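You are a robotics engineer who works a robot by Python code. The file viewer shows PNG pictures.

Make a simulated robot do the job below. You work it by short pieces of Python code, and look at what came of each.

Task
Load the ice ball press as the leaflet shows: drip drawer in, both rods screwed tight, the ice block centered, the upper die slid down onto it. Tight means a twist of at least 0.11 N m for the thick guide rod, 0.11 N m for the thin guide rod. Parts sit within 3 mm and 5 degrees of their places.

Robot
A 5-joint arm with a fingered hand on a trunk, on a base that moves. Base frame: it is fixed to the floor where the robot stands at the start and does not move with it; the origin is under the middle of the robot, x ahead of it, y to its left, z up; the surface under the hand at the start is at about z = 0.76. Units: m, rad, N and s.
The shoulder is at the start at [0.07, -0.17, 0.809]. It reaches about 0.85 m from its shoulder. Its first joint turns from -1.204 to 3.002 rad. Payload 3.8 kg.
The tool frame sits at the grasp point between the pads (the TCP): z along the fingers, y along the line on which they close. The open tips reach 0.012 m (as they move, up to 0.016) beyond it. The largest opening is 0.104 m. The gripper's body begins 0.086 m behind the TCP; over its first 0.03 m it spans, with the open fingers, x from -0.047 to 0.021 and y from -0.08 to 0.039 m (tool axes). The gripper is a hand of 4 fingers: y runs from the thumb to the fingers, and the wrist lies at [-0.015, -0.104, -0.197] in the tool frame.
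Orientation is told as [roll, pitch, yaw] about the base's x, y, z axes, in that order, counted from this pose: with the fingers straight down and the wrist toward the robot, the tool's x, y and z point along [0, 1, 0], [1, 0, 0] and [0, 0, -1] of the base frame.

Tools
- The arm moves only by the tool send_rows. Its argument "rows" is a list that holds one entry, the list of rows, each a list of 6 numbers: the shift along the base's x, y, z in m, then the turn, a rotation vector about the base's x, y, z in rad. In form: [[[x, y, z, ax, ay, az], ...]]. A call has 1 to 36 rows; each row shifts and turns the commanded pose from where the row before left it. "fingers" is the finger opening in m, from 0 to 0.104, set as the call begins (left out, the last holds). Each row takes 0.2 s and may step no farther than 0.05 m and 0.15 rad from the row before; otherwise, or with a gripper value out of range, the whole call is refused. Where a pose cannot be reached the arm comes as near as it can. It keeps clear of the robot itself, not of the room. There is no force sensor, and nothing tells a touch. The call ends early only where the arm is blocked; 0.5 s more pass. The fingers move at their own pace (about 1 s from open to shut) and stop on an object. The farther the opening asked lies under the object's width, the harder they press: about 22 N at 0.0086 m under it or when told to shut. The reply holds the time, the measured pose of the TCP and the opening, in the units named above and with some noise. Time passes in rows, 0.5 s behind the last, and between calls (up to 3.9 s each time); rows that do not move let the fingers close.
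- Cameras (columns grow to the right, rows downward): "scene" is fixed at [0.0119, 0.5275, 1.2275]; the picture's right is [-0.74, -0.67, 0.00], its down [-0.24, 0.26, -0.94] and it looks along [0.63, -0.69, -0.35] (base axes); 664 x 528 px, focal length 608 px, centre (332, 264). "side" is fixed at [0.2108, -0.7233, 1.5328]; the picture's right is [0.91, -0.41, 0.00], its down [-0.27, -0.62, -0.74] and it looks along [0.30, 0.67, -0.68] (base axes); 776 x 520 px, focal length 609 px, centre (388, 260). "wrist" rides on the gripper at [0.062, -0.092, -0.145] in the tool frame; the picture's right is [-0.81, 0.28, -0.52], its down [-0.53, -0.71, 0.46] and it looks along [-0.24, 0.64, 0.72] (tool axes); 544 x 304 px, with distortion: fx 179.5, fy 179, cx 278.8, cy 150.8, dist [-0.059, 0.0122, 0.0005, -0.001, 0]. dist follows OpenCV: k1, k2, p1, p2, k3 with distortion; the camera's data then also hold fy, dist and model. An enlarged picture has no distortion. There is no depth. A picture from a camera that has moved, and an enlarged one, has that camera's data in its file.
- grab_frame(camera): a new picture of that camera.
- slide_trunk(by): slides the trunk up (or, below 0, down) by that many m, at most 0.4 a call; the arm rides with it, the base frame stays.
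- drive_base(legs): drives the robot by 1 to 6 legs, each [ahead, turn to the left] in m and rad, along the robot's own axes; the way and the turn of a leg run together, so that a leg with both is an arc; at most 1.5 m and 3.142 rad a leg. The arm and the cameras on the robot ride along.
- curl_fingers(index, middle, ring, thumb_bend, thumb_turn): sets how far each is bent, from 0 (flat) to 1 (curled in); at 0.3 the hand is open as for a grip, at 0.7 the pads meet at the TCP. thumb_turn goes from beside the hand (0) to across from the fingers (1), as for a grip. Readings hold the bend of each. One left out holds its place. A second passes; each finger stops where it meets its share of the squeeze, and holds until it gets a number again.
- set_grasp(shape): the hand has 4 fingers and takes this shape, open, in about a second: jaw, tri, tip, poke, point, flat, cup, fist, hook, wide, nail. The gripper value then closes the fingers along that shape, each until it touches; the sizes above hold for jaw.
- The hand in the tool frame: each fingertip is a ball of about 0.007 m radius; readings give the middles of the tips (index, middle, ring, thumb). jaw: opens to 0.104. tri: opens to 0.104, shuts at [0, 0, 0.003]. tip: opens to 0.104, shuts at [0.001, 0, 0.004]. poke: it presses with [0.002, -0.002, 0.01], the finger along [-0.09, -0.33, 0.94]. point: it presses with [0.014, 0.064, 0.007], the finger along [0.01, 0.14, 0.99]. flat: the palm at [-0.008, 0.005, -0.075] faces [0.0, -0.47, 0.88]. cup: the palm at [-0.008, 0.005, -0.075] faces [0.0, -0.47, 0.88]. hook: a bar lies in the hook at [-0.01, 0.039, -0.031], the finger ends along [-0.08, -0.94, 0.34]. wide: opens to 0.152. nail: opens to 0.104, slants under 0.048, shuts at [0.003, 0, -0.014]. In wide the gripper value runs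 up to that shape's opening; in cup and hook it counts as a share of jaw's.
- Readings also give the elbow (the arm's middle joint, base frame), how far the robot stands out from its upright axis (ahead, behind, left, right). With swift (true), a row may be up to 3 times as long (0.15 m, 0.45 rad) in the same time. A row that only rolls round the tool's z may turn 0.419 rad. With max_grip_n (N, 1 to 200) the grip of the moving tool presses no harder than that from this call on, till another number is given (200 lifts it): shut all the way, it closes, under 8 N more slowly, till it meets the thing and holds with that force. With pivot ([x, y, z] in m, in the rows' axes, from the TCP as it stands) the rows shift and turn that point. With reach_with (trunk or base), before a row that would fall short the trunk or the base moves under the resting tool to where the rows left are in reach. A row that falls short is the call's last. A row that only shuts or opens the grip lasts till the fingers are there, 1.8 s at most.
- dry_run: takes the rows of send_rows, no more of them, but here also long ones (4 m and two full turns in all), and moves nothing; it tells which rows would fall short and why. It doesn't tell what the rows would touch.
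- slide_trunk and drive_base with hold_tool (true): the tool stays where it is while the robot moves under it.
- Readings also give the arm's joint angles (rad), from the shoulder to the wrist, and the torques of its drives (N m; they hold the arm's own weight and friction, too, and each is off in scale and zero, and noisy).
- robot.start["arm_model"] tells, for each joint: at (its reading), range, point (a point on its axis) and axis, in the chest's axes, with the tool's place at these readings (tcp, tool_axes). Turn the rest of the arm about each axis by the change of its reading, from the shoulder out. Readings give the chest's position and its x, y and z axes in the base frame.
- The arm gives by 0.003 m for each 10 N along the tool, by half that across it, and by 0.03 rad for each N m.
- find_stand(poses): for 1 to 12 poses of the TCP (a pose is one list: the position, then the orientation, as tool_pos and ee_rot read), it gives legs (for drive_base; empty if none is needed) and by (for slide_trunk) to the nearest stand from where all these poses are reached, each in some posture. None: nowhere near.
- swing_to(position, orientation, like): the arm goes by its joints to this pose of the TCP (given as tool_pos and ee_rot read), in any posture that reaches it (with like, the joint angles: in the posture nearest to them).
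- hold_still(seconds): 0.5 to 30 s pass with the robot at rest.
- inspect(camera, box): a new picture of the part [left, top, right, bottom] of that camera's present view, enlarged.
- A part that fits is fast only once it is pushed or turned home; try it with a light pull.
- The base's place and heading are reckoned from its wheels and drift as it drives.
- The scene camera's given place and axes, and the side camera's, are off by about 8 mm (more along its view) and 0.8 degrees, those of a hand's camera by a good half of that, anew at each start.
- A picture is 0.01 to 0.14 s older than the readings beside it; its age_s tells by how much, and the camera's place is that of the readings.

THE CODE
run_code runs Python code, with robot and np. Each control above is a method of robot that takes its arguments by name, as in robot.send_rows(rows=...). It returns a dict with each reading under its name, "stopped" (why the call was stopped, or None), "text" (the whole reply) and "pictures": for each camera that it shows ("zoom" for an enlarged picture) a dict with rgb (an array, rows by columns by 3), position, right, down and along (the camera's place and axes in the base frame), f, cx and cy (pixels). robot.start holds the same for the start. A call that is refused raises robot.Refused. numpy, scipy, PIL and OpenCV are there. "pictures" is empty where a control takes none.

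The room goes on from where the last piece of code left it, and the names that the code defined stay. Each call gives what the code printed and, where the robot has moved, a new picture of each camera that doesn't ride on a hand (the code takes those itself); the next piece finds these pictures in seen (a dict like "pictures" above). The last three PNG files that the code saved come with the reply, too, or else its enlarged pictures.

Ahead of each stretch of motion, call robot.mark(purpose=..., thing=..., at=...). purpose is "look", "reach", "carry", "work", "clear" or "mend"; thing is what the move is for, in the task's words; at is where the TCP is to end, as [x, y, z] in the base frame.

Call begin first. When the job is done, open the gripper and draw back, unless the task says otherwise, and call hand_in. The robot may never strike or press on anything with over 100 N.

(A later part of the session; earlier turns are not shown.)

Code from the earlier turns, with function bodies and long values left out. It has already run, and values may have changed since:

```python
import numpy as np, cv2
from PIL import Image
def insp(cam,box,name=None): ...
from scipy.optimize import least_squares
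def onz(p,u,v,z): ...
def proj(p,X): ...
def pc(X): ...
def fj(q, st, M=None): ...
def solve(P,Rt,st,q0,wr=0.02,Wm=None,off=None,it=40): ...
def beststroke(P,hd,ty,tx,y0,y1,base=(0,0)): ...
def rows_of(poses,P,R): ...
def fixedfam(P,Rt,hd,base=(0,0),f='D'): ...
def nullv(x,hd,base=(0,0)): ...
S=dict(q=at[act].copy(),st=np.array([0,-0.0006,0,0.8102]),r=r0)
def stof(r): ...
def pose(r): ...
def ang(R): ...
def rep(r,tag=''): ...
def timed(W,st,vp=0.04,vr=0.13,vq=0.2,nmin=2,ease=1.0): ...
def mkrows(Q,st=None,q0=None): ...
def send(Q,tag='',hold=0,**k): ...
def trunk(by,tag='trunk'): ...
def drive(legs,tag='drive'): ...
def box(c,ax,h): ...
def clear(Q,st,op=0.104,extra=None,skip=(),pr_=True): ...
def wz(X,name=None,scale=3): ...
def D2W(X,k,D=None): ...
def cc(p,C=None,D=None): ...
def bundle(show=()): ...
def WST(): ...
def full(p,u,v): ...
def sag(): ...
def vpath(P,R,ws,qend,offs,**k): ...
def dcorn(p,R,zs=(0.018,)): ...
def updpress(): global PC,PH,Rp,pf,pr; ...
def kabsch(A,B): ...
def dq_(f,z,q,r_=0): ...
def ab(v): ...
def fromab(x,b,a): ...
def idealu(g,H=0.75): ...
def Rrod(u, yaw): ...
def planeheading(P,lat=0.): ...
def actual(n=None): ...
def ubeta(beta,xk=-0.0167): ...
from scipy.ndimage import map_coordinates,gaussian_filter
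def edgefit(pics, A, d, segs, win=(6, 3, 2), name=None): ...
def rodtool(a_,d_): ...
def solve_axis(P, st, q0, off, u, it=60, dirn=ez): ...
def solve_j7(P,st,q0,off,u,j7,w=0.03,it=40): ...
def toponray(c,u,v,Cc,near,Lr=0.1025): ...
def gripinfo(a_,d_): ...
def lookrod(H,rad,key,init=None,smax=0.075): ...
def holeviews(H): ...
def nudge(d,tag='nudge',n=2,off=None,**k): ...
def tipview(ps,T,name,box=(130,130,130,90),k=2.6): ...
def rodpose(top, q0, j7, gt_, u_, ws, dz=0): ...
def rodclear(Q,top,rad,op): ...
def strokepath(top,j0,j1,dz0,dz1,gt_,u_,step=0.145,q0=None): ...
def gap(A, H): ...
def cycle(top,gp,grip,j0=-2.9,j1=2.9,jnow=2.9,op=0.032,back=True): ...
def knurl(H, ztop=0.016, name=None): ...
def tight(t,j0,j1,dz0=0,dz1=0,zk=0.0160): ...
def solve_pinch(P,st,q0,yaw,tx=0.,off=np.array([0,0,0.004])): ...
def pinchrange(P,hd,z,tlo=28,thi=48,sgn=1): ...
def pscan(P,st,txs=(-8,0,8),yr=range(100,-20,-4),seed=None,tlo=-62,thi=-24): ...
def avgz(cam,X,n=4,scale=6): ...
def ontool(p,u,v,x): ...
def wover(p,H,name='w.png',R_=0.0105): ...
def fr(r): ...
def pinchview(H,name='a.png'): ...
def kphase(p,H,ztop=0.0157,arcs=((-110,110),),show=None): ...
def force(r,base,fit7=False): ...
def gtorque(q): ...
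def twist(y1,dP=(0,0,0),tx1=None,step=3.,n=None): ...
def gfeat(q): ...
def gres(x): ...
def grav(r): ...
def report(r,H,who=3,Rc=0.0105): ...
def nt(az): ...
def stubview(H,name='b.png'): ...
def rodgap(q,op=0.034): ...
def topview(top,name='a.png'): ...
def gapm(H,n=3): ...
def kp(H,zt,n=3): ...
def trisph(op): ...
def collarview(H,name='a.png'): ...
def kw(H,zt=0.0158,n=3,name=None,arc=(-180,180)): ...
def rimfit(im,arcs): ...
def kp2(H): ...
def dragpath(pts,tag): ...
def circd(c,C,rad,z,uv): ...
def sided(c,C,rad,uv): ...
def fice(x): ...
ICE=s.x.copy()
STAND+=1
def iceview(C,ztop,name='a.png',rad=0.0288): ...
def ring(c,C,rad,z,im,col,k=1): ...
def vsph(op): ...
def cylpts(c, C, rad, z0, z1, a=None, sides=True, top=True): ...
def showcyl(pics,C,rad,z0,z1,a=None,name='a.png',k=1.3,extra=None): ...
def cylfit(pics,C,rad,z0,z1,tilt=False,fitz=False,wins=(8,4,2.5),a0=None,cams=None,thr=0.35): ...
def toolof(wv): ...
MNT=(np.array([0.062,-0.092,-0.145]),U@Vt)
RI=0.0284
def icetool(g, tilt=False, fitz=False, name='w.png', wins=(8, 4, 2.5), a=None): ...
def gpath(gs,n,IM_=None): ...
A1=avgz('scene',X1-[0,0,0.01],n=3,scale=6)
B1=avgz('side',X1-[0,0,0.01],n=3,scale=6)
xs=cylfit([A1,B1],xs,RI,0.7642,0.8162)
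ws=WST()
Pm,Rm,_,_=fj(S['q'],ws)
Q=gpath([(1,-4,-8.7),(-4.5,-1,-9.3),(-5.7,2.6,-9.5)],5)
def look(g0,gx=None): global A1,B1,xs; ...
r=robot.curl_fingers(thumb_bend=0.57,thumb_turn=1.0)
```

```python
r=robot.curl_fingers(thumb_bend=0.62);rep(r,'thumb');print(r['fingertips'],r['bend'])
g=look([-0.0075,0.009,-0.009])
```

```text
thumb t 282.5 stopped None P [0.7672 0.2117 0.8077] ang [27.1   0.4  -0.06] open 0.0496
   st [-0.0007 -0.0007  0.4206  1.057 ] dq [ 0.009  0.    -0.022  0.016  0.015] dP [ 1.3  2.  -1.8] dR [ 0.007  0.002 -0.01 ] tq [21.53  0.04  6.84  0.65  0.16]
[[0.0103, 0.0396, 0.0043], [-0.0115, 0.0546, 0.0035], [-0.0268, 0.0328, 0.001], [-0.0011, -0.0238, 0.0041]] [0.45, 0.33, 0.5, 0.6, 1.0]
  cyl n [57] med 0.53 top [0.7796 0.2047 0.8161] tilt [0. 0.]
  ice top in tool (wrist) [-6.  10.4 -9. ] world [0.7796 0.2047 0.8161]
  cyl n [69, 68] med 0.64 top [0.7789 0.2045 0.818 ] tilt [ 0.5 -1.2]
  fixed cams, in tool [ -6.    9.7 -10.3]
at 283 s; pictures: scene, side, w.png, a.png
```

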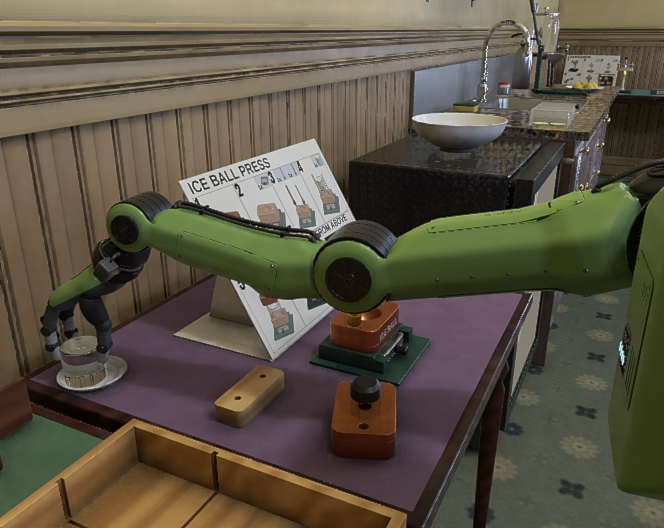

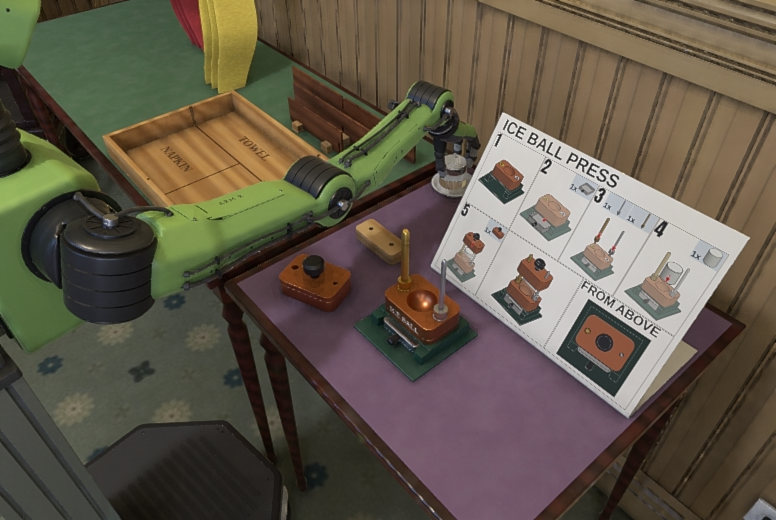

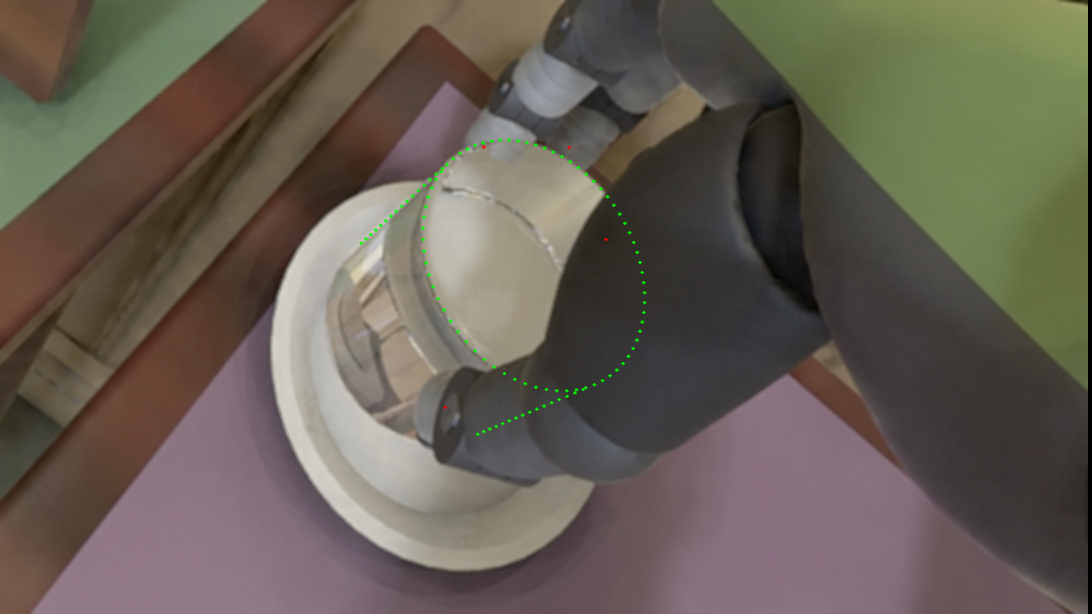

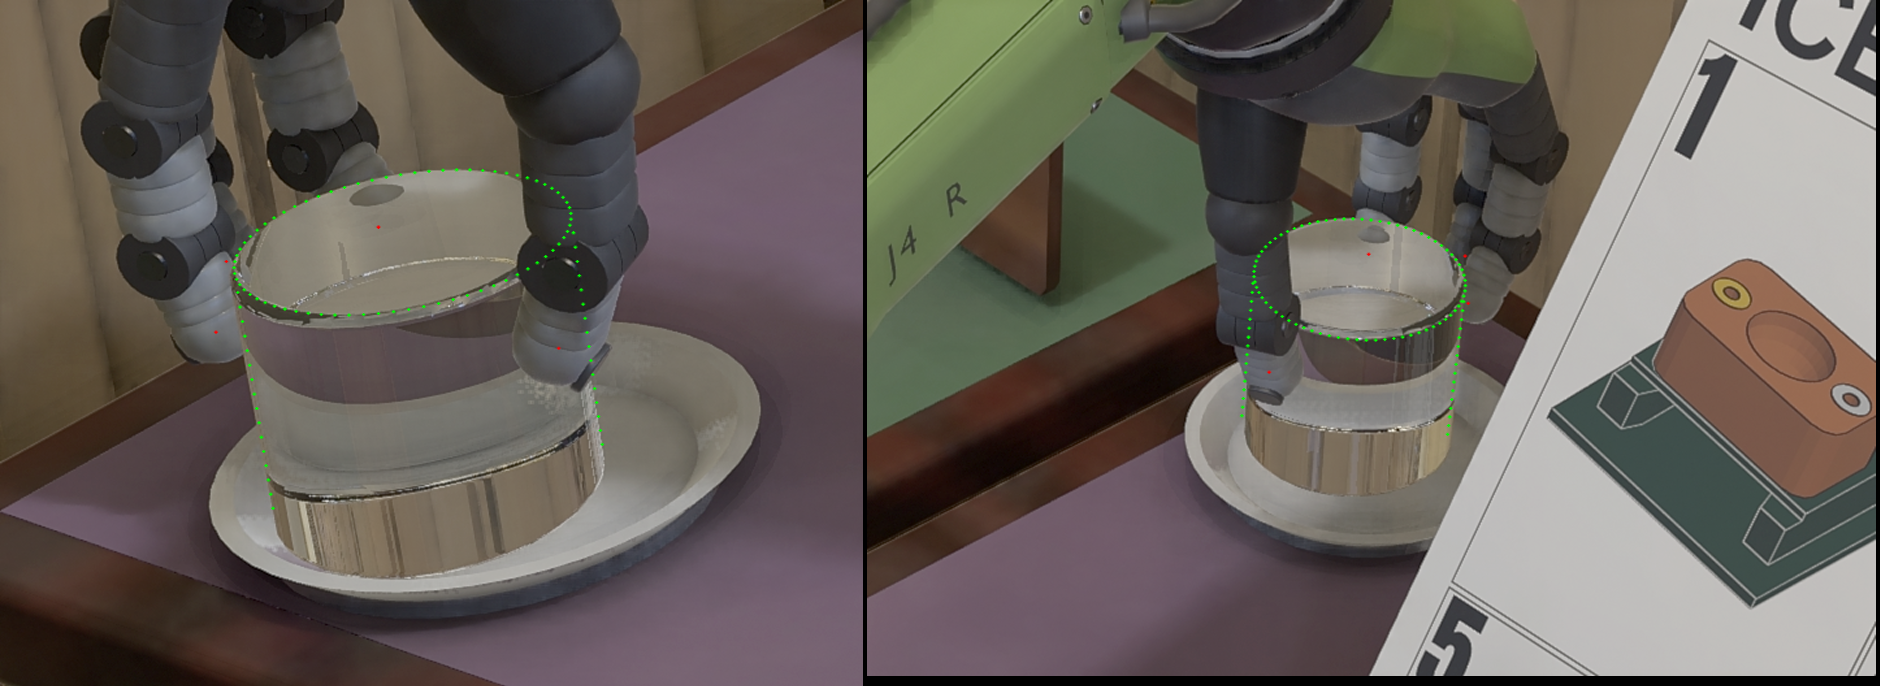

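```python
Pa,Ra=actual();robot.mark(purpose='carry',thing='ice block',at=[float(x) for x in (Pa+[-0.001,-0.007,0.004]).round(3)])
ws=WST();Pm,Rm,_,_=fj(S['q'],ws);gI=np.array([-0.006,0.010,-0.0095]);IM=Pm+Rm@gI
Q=gpath([1000*gI],4,IM+[-0.001,-0.007,0.004])
r=send(Q,'test lift',hold=2);print(r['fingertips'],r['bend'],force(r,grav(r)))
g=look(gI)
```

```text
test lift t 283.8 stopped None P [0.7669 0.2044 0.8113] ang [26.87  0.17 -0.06] open 0.0499
   st [-0.0005 -0.0005  0.4208  1.057 ] dq [ 0.006 -0.    -0.022  0.018  0.006] dP [ 1.8  1.2 -2.2] dR [ 0.003  0.    -0.005] tq [22.71  0.83  7.25  0.78  0.2 ]
[[0.0103, 0.0396, 0.0043], [-0.0115, 0.0546, 0.0035], [-0.0269, 0.033, -0.0002], [-0.0011, -0.0238, 0.0041]] [0.45, 0.33, 0.51, 0.6, 1.0] (array([0.662, 0.184, 0.654]), array([-0.32, -0.31,  0.23,  0.03, -0.06]))
  cyl n [49] med 0.56 top [0.776  0.1986 0.8199] tilt [0. 0.]
  ice top in tool (wrist) [-4.4  8.7 -9.5] world [0.776  0.1986 0.8199]
  cyl n [67, 68] med 0.66 top [0.7771 0.1988 0.8188] tilt [-0.5  0.1]
  fixed cams, in tool [-3.9  9.2 -7.5]
at 284 s; pictures: scene, side, w.png, a.png
```

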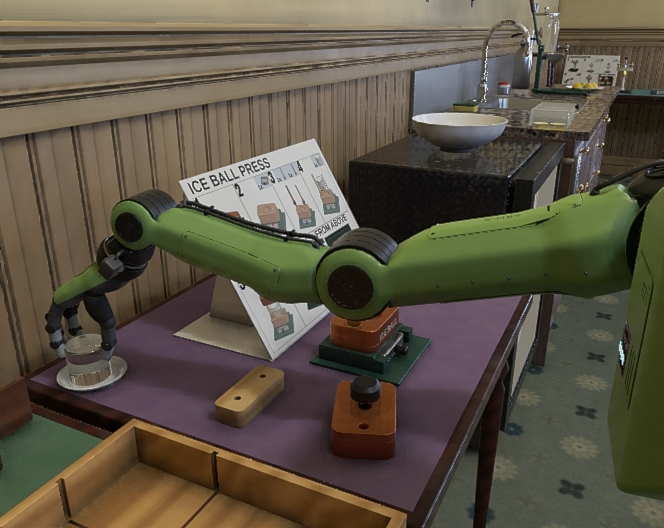

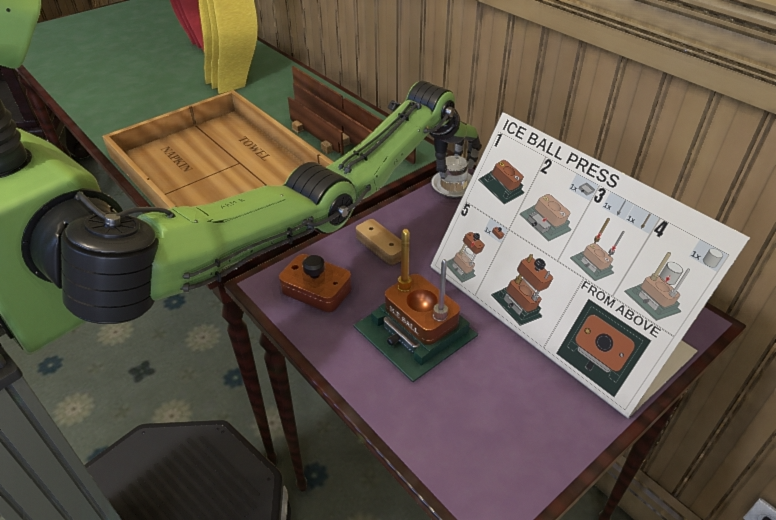

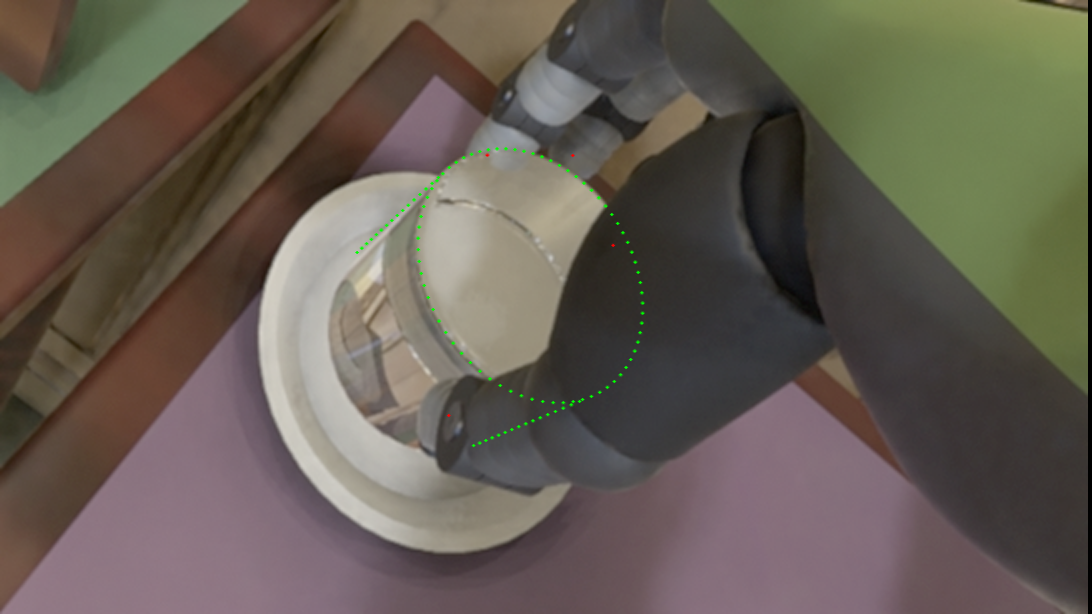

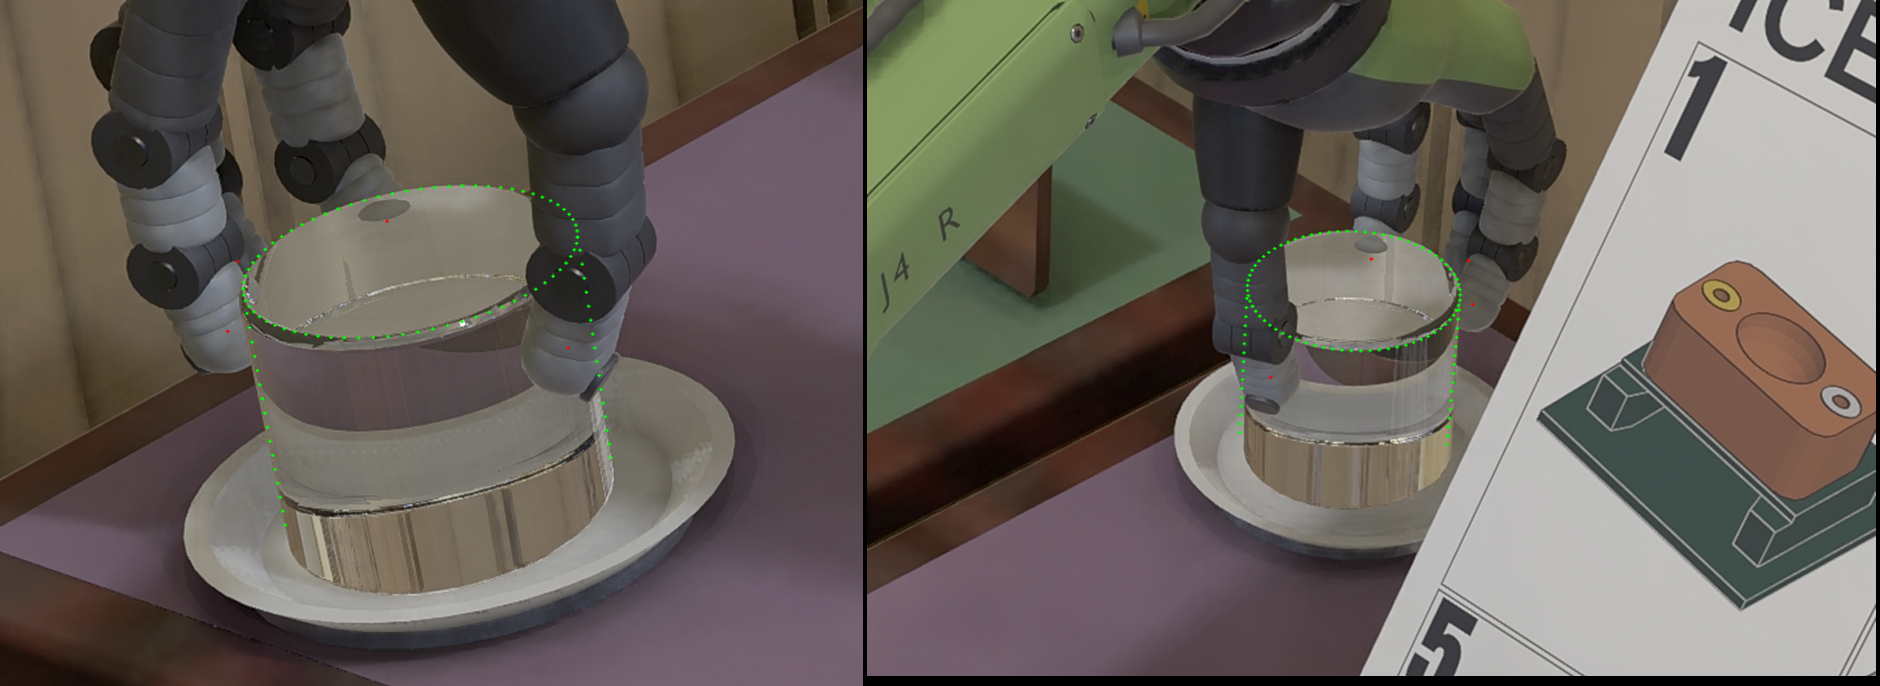

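```python
Xv=np.array([0.777,0.199,0.805])
def snap():
    w=[insp('wrist',WB) for _ in range(2)];p=dict(w[0]);p['rgb']=np.mean([q['rgb'].astype(float) for q in w],0).astype(np.uint8);p['cam']='wrist';p['stand']=STAND
    return avgz('scene',Xv,n=3,scale=6),avgz('side',Xv,n=3,scale=6),p
wv=robot.grab_frame(camera='wrist')['pictures']['wrist'];Pa,Ra=toolof(wv);wv['cam']='wrist';wv['stand']=STAND
u,v=proj(wv,np.array(wv['position'])+np.array([wv['right'],wv['down'],wv['along']]).T@(MNT[1].T@(gI-MNT[0])))[0];WB=[float(u-68),float(v-38),float(u+68),float(v+38)];print(WB)
s0=snap()
r=robot.hold_still(seconds=2.0);rep(r,'hold');print(r['fingertips'],r['bend'])
s1=snap()
for s in(s0,s1):cylfit(s[:2],xs,RI,xs[2]-0.052,xs[2],tilt=True,fitz=True,wins=(10,5,2.5))
def anag(a,b,k=1):
    g0=cv2.cvtColor(a['rgb'],cv2.COLOR_RGB2GRAY);g1=cv2.cvtColor(b['rgb'],cv2.COLOR_RGB2GRAY);im=np.dstack([g0,g1,g1]);im=(255*(im/255.)**0.7).astype(np.uint8)
    return cv2.resize(im,None,fx=k,fy=k,interpolation=cv2.INTER_CUBIC)
Image.fromarray(np.hstack([anag(s0[0],s1[0],1.3)[:670],anag(s0[1],s1[1],1.3)[:670]])).save('a.png');Image.fromarray(anag(s0[2],s1[2],2)).save('w.png')
```

```text
[224.03645845652142, 138.2519706380139, 360.0364584565214, 214.2519706380139]
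hold t 285.8 stopped None P [0.7669 0.2044 0.8116] ang [26.87  0.17 -0.06] open 0.0499
   st [-0.0005 -0.0005  0.4207  1.057 ] dq [ 0.006 -0.    -0.022  0.018  0.006] dP [ 1.8  1.3 -1.9] dR [ 0.003  0.    -0.005] tq [22.4   0.62  7.43  0.79  0.19]
[[0.0103, 0.0396, 0.0043], [-0.0115, 0.0546, 0.0035], [-0.0269, 0.033, -0.0002], [-0.0011, -0.0238, 0.0041]] [0.45, 0.33, 0.51, 0.6, 1.0]
  cyl n [73, 68] med 0.63 top [0.7773 0.1988 0.8187] tilt [-0.5  0.2]
  cyl n [72, 69] med 0.68 top [0.7773 0.199  0.8189] tilt [-0.7  0.5]
at 286 s; pictures: scene, side, a.png, w.png
```

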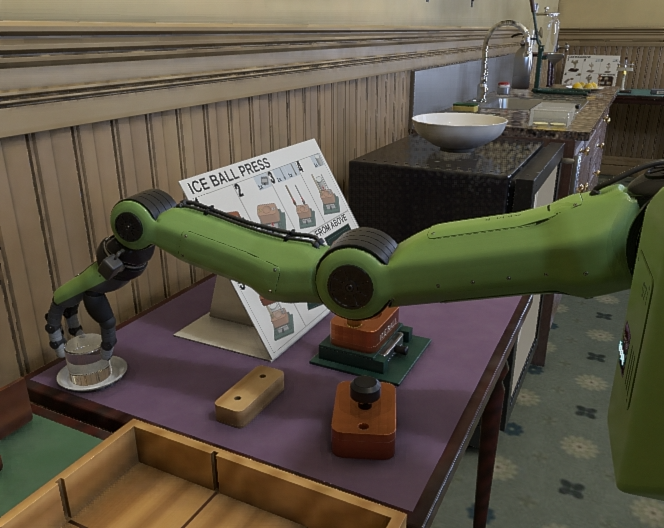

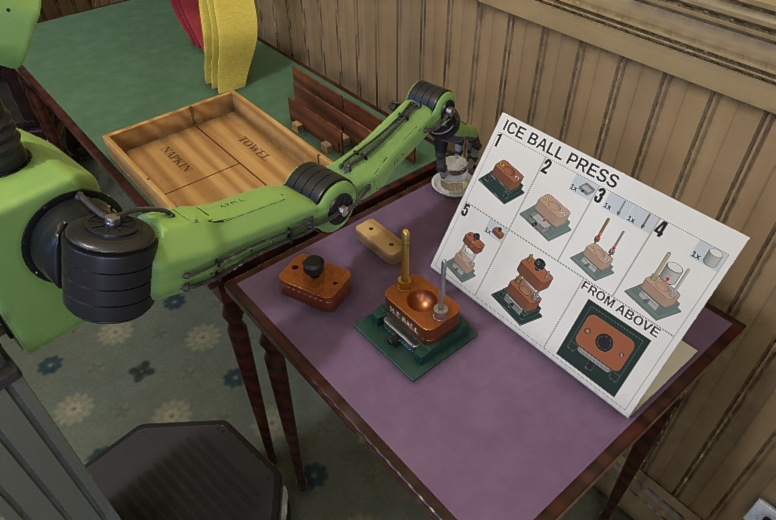

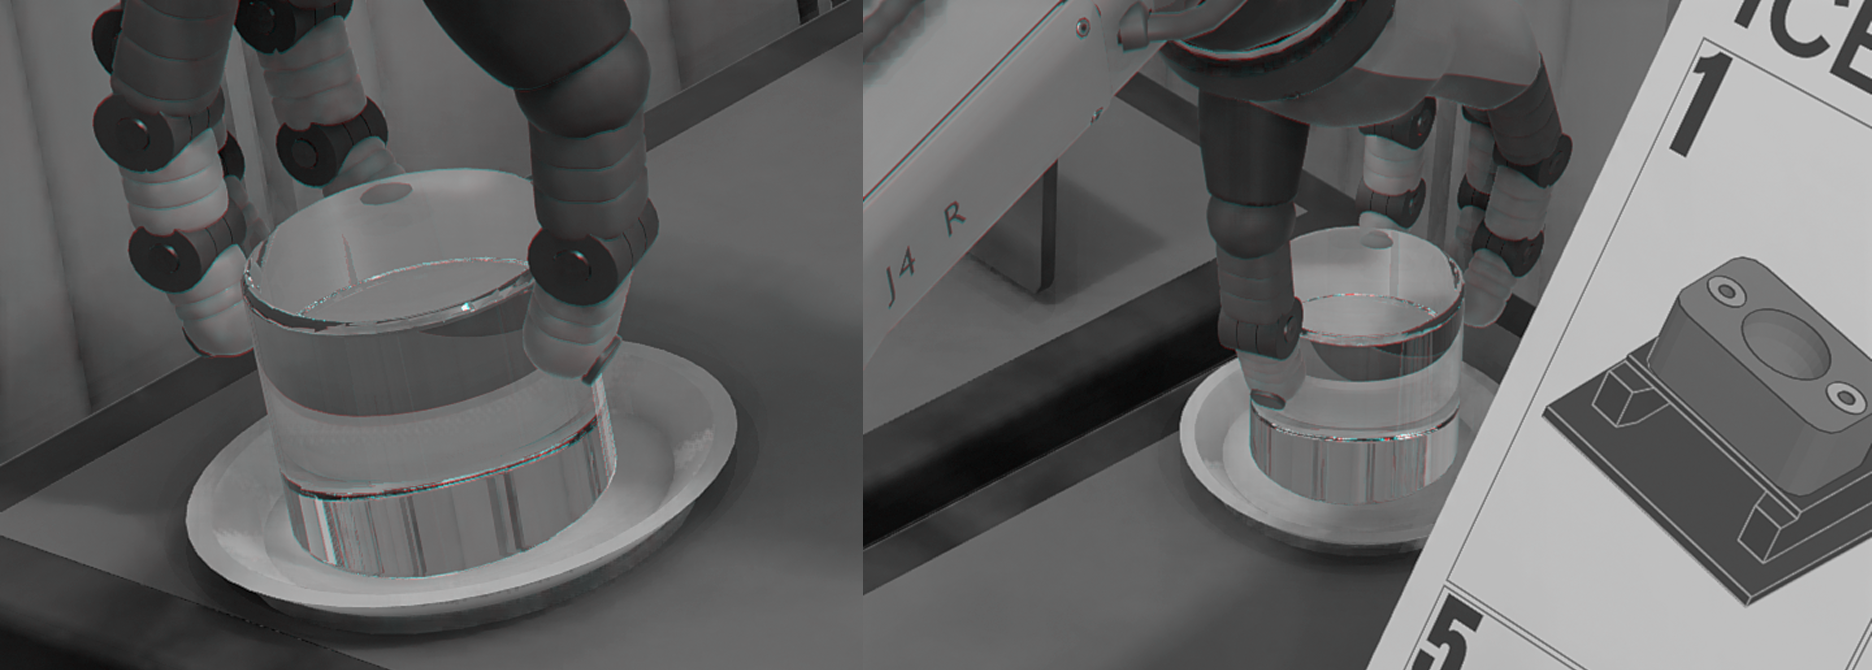

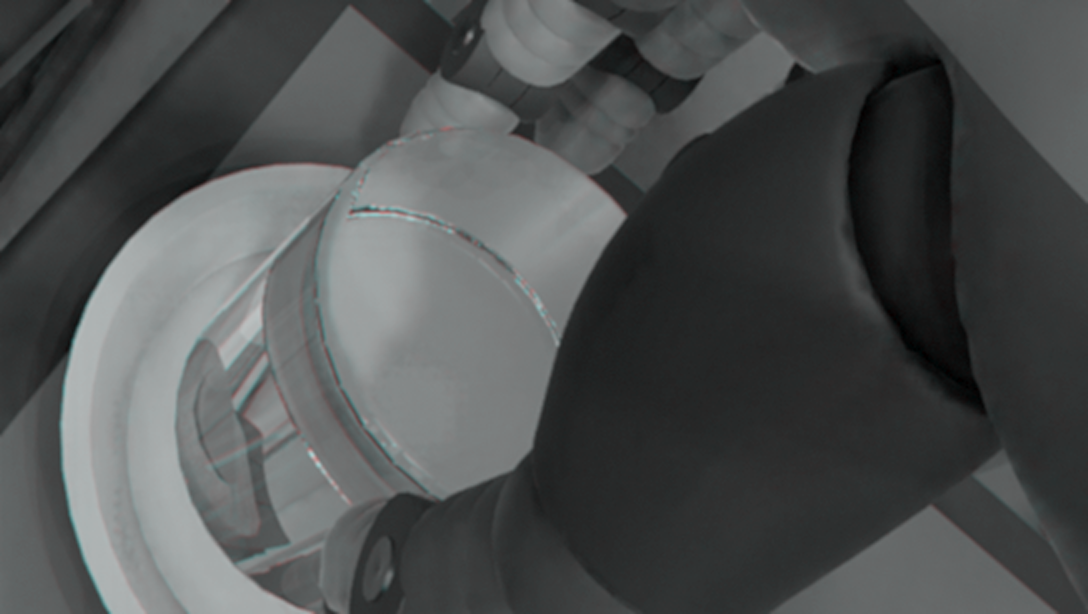

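```python
Pa,Ra=actual();robot.mark(purpose='carry',thing='ice block',at=[float(x) for x in (Pa+[0,0,0.006]).round(3)])
r=trunk(0.006);print(r['fingertips'],r['bend'],force(r,grav(r)))
s2=snap();x2=cylfit(s2[:2],xs+[0,0,0.005,0,0],RI,0,0.052) if False else cylfit(s2[:2],xs,RI,xs[2]+0.005-0.052,xs[2]+0.005,tilt=True,fitz=True,wins=(14,8,4,2.5))
Image.fromarray(np.hstack([anag(s1[0],s2[0],1.3)[:670],anag(s1[1],s2[1],1.3)[:670]])).save('a.png');Image.fromarray(anag(s1[2],s2[2],2)).save('w.png')
```

```text
trunk t 286.6 stopped None P [0.7665 0.2048 0.8185] ang [26.87  0.17 -0.06] open 0.05
   st [ 0.0003 -0.0004  0.4207  1.0588] dq [ 0.006 -0.    -0.01   0.005  0.006] dP [0.6 1.6 3.2] dR [ 0.003  0.    -0.005] tq [22.35  0.62  7.05  0.83  0.11]
[[0.0103, 0.0396, 0.0043], [-0.0115, 0.0546, 0.0035], [-0.0269, 0.033, -0.0002], [-0.0011, -0.0238, 0.0041]] [0.45, 0.33, 0.51, 0.6, 1.0] (array([ 1.127,  0.158, -0.024]), array([-0.35,  0.08,  0.21, -0.01,  0.02]))
  cyl n [65, 45] med 0.8 top [0.7756 0.1991 0.8209] tilt [-1.5  1.8]
at 287 s; pictures: scene, side, a.png, w.png
```

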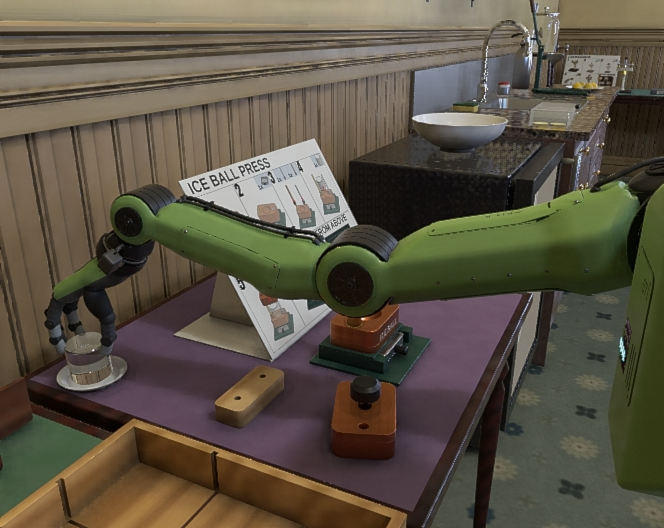

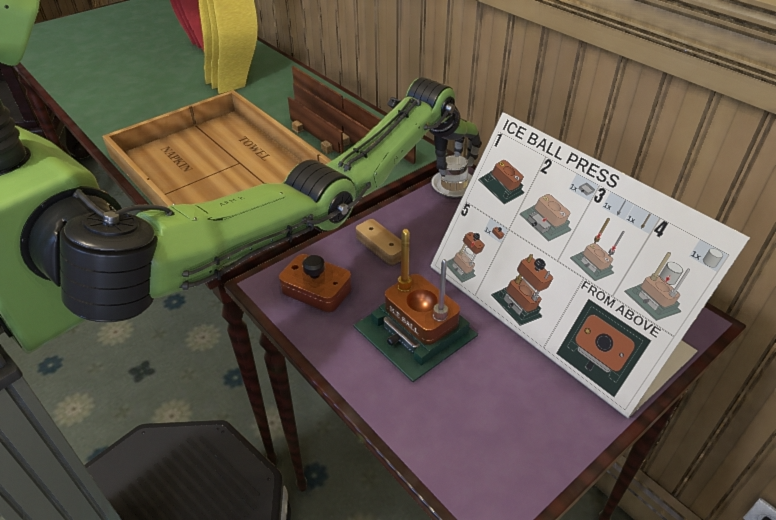

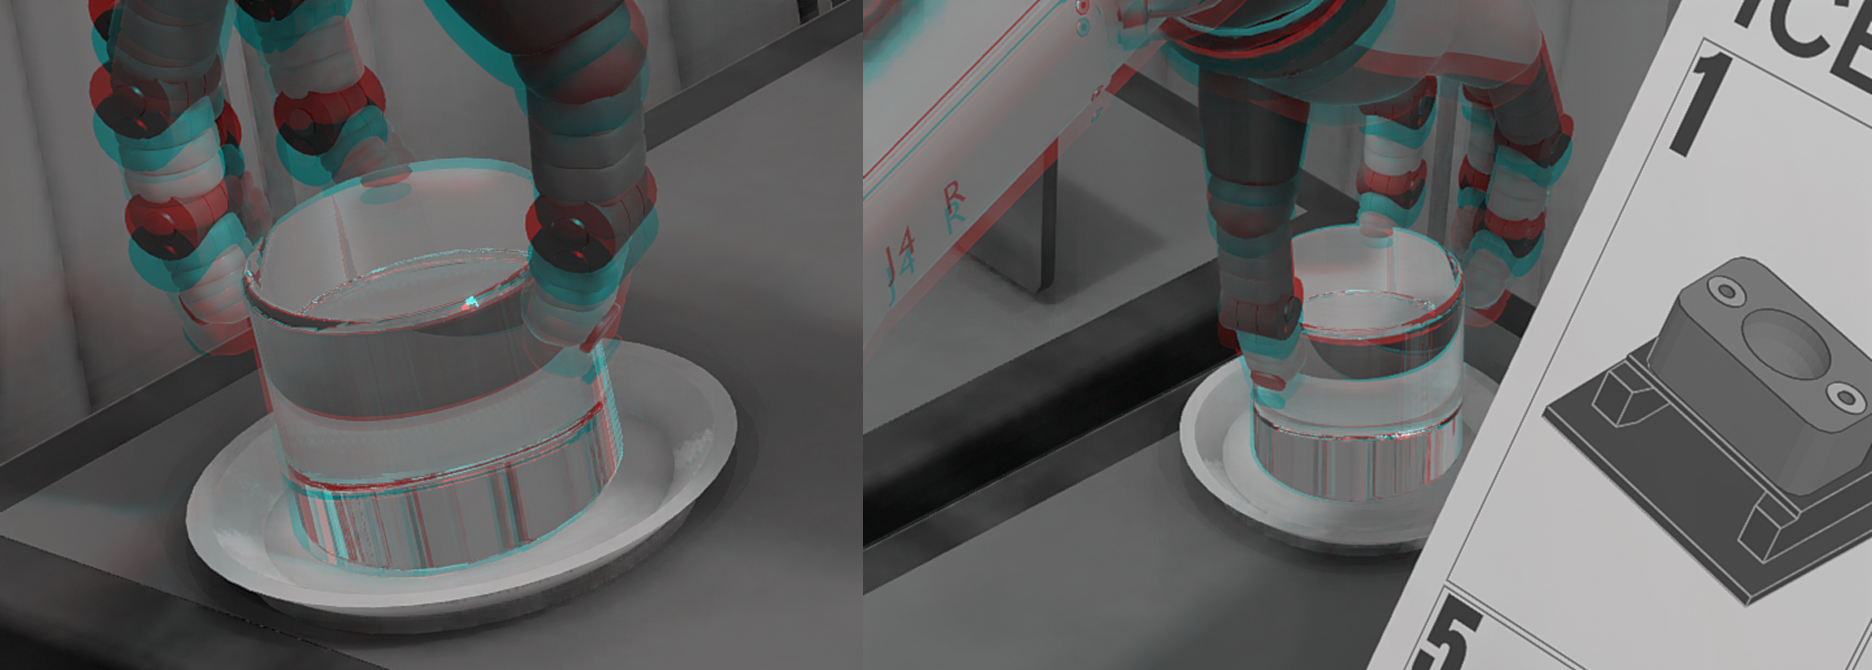

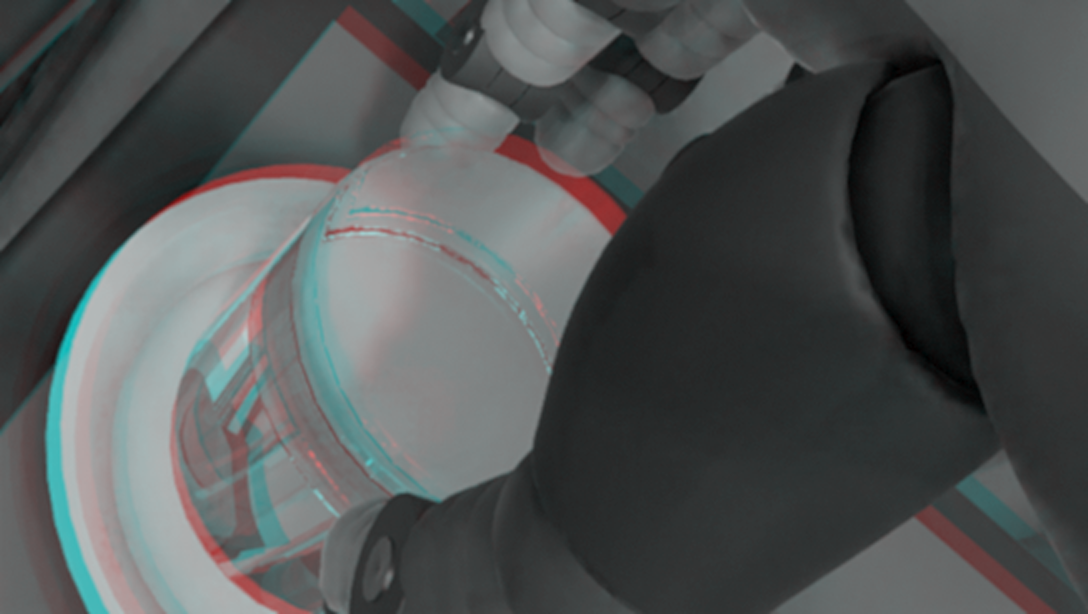

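```python
def circfit(pics,C,rad,z,wins=(12,6,3),thr=0.35,fitr=True,fitz=True):
    cs=[cc(p) for p in pics];ims=[gaussian_filter(np.sqrt(p['rgb'].astype(float)),(0.8,0.8,0)) for p in pics]
    x=np.array([C[0],C[1],z,rad]);free=np.array([1,1,fitz,fitr],bool)
    f_=lambda x,c:cylpts(c,x[:2],x[3],x[2]-0.01,x[2],sides=False)
    for wn in wins:
        M=[]
        for c,im in zip(cs,ims):
            uv,nn=f_(x,c);o=np.arange(-wn-1,wn+1.01,0.25);idx=[];pt=[]
            for i,(a,n) in enumerate(zip(uv,nn)):
                pts=a+np.outer(o,n)
                if pts.min()<2 or pts[:,0].max()>im.shape[1]-3 or pts[:,1].max()>im.shape[0]-3:continue
                pr_=np.stack([map_coordinates(im[...,k],[pts[:,1],pts[:,0]],order=1) for k in range(3)],1)
                gr=np.linalg.norm(pr_[8:]-pr_[:-8],axis=1);j=gr.argmax()
                if gr[j]>thr and 0<j<len(gr)-1:idx.append(i);pt.append(pts[j+4])
            M.append((np.array(idx,int),np.array(pt).reshape(-1,2)))
        def f(y):
            xx=x.copy();xx[free]=y;out=[]
            for c,(idx,pt) in zip(cs,M):
                uv,nn=f_(xx,c);out.append(((uv[idx]-pt)*nn[idx]).sum(1))
            return np.concatenate(out)
        s=least_squares(f,x[free],loss='cauchy',f_scale=0.8,x_scale=1e-3,max_nfev=15);x[free]=s.x
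    print('  circ n',[len(m[0]) for m in M],'med',np.median(np.abs(s.fun)).round(2),x.round(4));return x
c0=cc(s2[0]);Xs=onz(c0,462/1.3,473/1.3,0.772);print(Xs)
SAU=circfit(s2[:2],Xs,0.0485,0.772,thr=1.0)
t_=np.linspace(0,6.283,72);showcyl(s2[:2],x2,RI,x2[2]-0.052,x2[2],a=np.array([x2[3],x2[4],1]),extra=np.c_[SAU[0]+SAU[3]*np.cos(t_),SAU[1]+SAU[3]*np.sin(t_),SAU[2]+0*t_])
print('saucer from the start place of the ice',1000*(SAU[:2]-ICE[:2]))
```

```text
[0.7735 0.1985 0.772 ]
  circ n [58, 23] med 0.25 [0.7733 0.1976 0.7736 0.0478]
saucer from the start place of the ice [-16.7871  23.0917]
at 287 s; pictures: a.png
```

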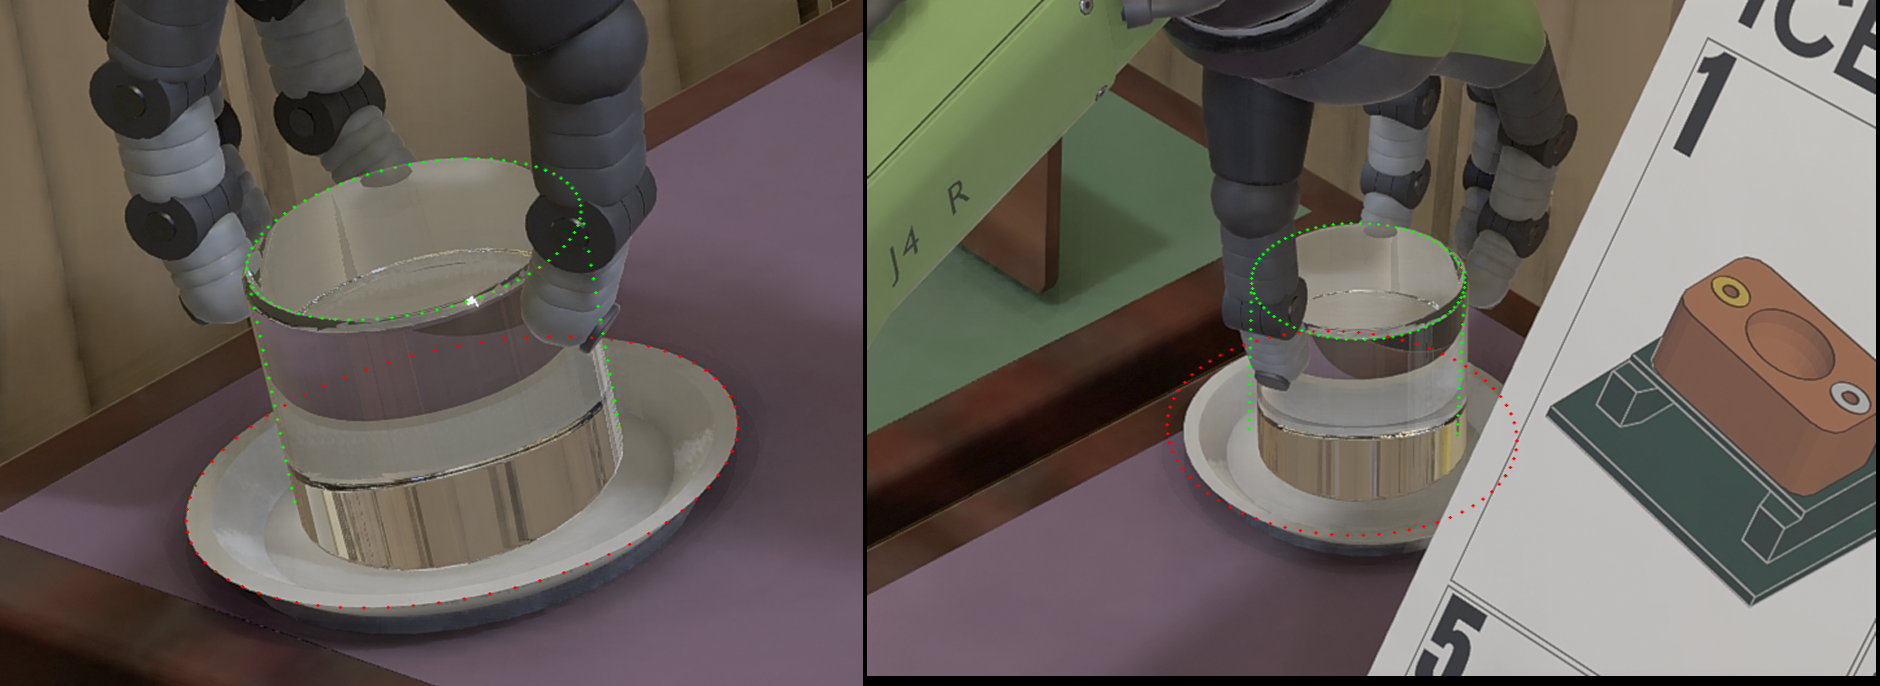

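```python
def resync():
    # keep the commanded pose, take the trunk's real height
    Pm,Rm,_,_=fj(S['q'],S['st']);S['st'][3]=stof(S['r'])[3]-0.0011
    q,ep,er=solve(Pm,Rm,S['st'],S['q']);S['q']=q;print('resync',(1000*ep).round(1),er.round(3))
resync()
SAU=circfit(s2[:2],[0.777,0.194],0.0478,0.7705,thr=1.0,wins=(6,3))
ws=WST();Pm,Rm,_,_=fj(S['q'],ws);IM=Pm+Rm@gI
Q=gpath([1000*gI],5,IM+[0.0,-0.004,-0.0145]);clear(Q,ws,op=0.03,skip=('ice',))
robot.mark(purpose='mend',thing='ice block',at=[float(x) for x in fj(Q[-1],ws)[0].round(3)])
r=send(Q,'down');print(r['fingertips'],r['bend'])
r=robot.curl_fingers(index=0.475);rep(r,'index');print(r['fingertips'],r['bend'])
g=look([-0.006,0.009,-0.013])
```

```text
resync [-0.  0. -0.] [-0. -0. -0.]
  circ n [56, 46] med 0.27 [0.7779 0.1956 0.7709 0.048 ]
{'table': (0.031, 4, 0), 'leaf': (0.061, 4, 22), 'thick': (0.061, 4, 24), 'die': (0.052, 4, 24)}
down t 287.8 stopped None P [0.7674 0.2011 0.8047] ang [26.41  0.34 -0.23] open 0.0498
   st [-0.0001 -0.0005  0.4207  1.0588] dq [ 0.011 -0.    -0.026  0.017  0.008] dP [ 1.8  1.9 -0.3] dR [ 0.007 -0.001 -0.006] tq [19.86  0.49  6.63  0.49  0.07]
[[0.0103, 0.0396, 0.0043], [-0.0115, 0.0546, 0.0035], [-0.0267, 0.0321, 0.0002], [-0.0011, -0.0238, 0.0041]] [0.45, 0.33, 0.51, 0.6, 1.0]
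index t 289.1 stopped None P [0.7667 0.2007 0.8036] ang [26.41  0.34 -0.11] open 0.0475
   st [-0.     -0.0005  0.4207  1.0588] dq [ 0.009 -0.    -0.026  0.017  0.008] dP [ 1.   1.5 -1.4] dR [ 0.006  0.001 -0.006] tq [21.45  0.27  7.43  0.73  0.12]
[[0.0072, 0.0387, 0.0043], [-0.0115, 0.0546, 0.0035], [-0.0282, 0.0356, 0.0007], [-0.0004, -0.0229, 0.0044]] [0.45, 0.33, 0.48, 0.6, 1.0]
  cyl n [30] med 0.67 top [0.7758 0.1929 0.818 ] tilt [0. 0.]
  ice top in tool (wrist) [ -5.7   8.1 -13. ] world [0.7758 0.1929 0.818 ]
  cyl n [51, 73] med 0.5 top [0.7801 0.1897 0.8166] tilt [-0.9 -1.2]
  fixed cams, in tool [-10.    9.7 -13. ]
at 289 s; pictures: scene, side, w.png, a.png
```

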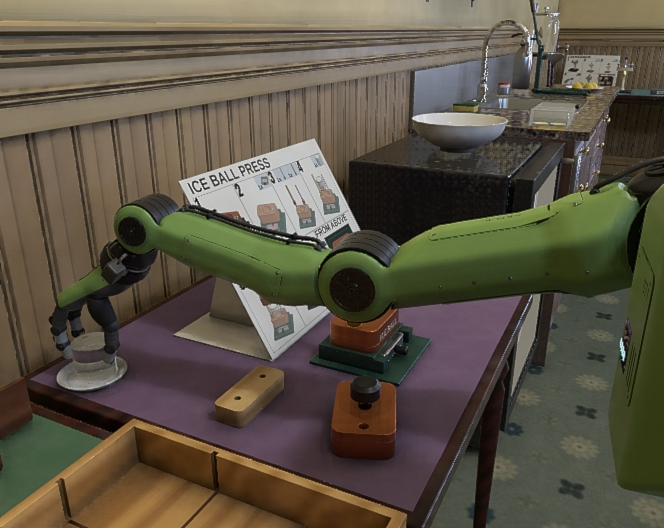

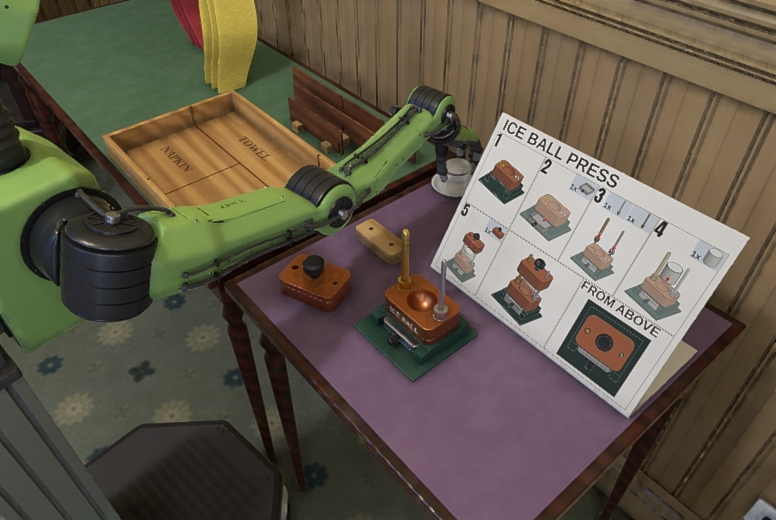

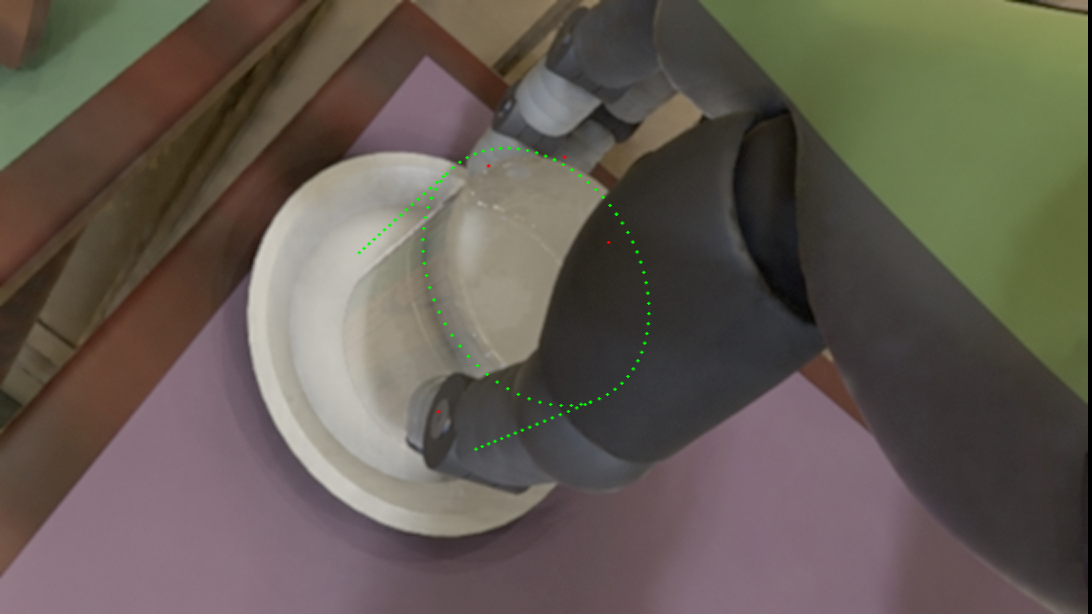

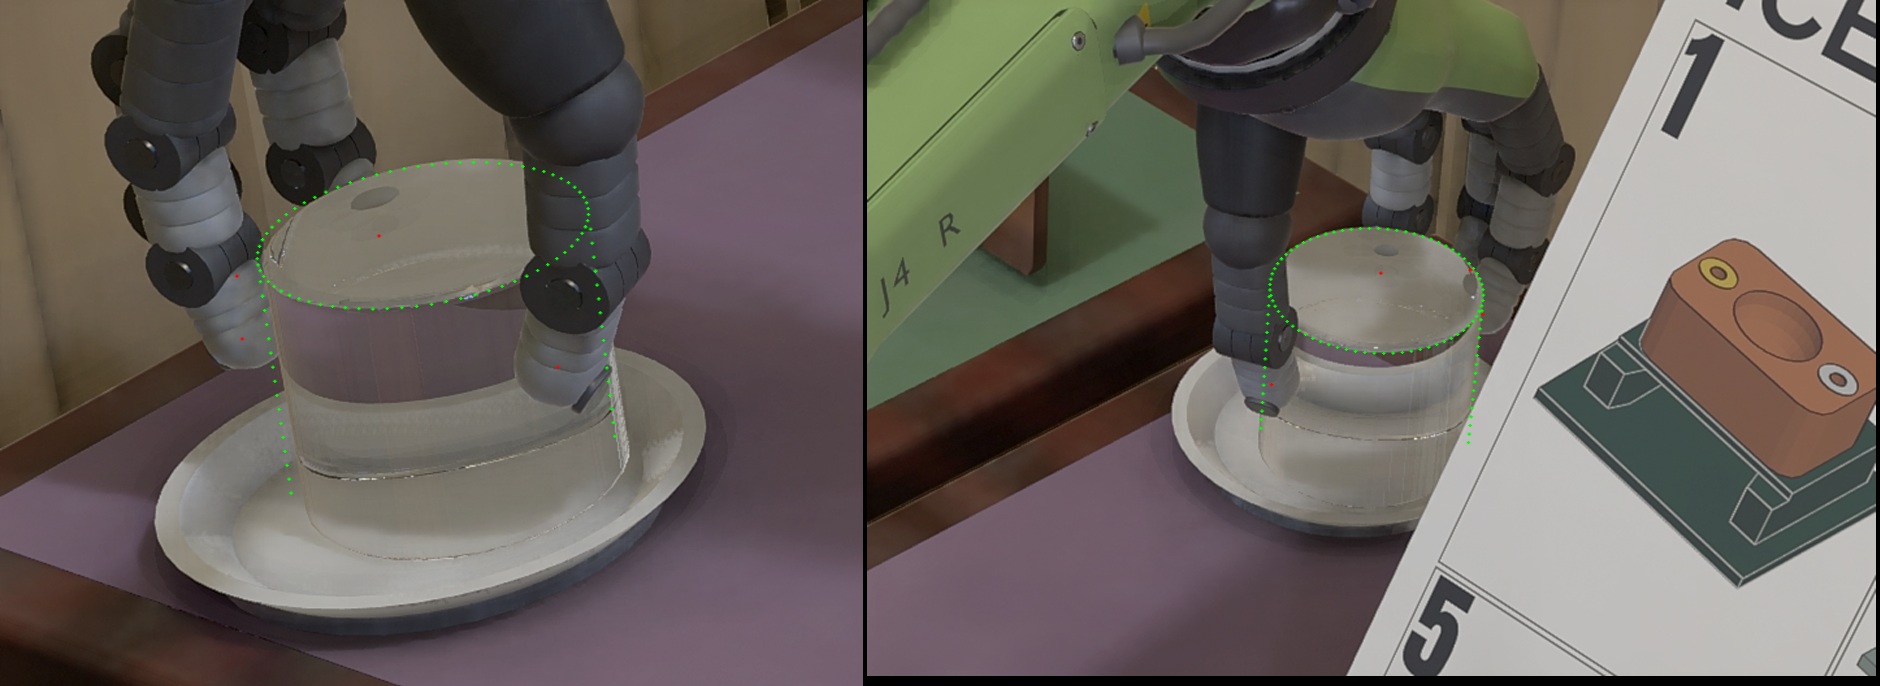

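```python
def look2(g0,name='a.png'):
    global A1,B1,xs
    Pa,Ra=actual();X=Pa+Ra@np.array(g0)
    A1=avgz('scene',X-[0,0,0.014],n=3,scale=6);B1=avgz('side',X-[0,0,0.014],n=3,scale=6)
    best=None
    for dx in(0,-0.003,0.003):
        import io,contextlib
        buf=io.StringIO()
        with contextlib.redirect_stdout(buf):x=cylfit([A1,B1],X+dx*Ra[:,0],RI,X[2]-0.052,X[2],tilt=True,fitz=True,wins=(12,7,4,2.5))
        t=buf.getvalue();n=sum(eval(t[t.index('['):t.index(']')+1]));md=float(t.split('med')[1].split()[0])
        if best is None or n/(md+0.5)>best[0]:best=(n/(md+0.5),x,t)
    xs=best[1];print(best[2],end='');g=Ra.T@(xs[:3]-Pa);print('  ice top in tool',(1000*g).round(1))
    showcyl([A1,B1],xs,RI,xs[2]-0.052,xs[2],a=np.array([xs[3],xs[4],1]),extra=Pa+np.array(S['r']['fingertips'])@Ra.T,name=name)
    return g
r=robot.curl_fingers(index=0.47,ring=0.532,thumb_bend=0.555);rep(r,'seat');print(r['fingertips'],r['bend'])
g=look2([-0.007,0.006,-0.013])
```

```text
seat t 290.3 stopped None P [0.7668 0.2007 0.8032] ang [26.41  0.34 -0.11] open 0.0625
   st [ 0.0001 -0.0005  0.4207  1.0588] dq [ 0.009 -0.    -0.026  0.019  0.008] dP [ 1.   1.5 -1.8] dR [ 0.006  0.001 -0.006] tq [22.04  1.05  6.89  0.71  0.1 ]
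[[0.0062, 0.037, 0.0039], [-0.0115, 0.0546, 0.0035], [-0.0266, 0.025, -0.0001], [-0.0014, -0.0398, 0.0021]] [0.47, 0.33, 0.56, 0.47, 1.0]
  cyl n [58, 68] med 0.64 top [0.77   0.1926 0.8162] tilt [-1.4 -1.1]
  ice top in tool [ -3.    1.8 -13. ]
at 290 s; pictures: scene, side, a.png
```

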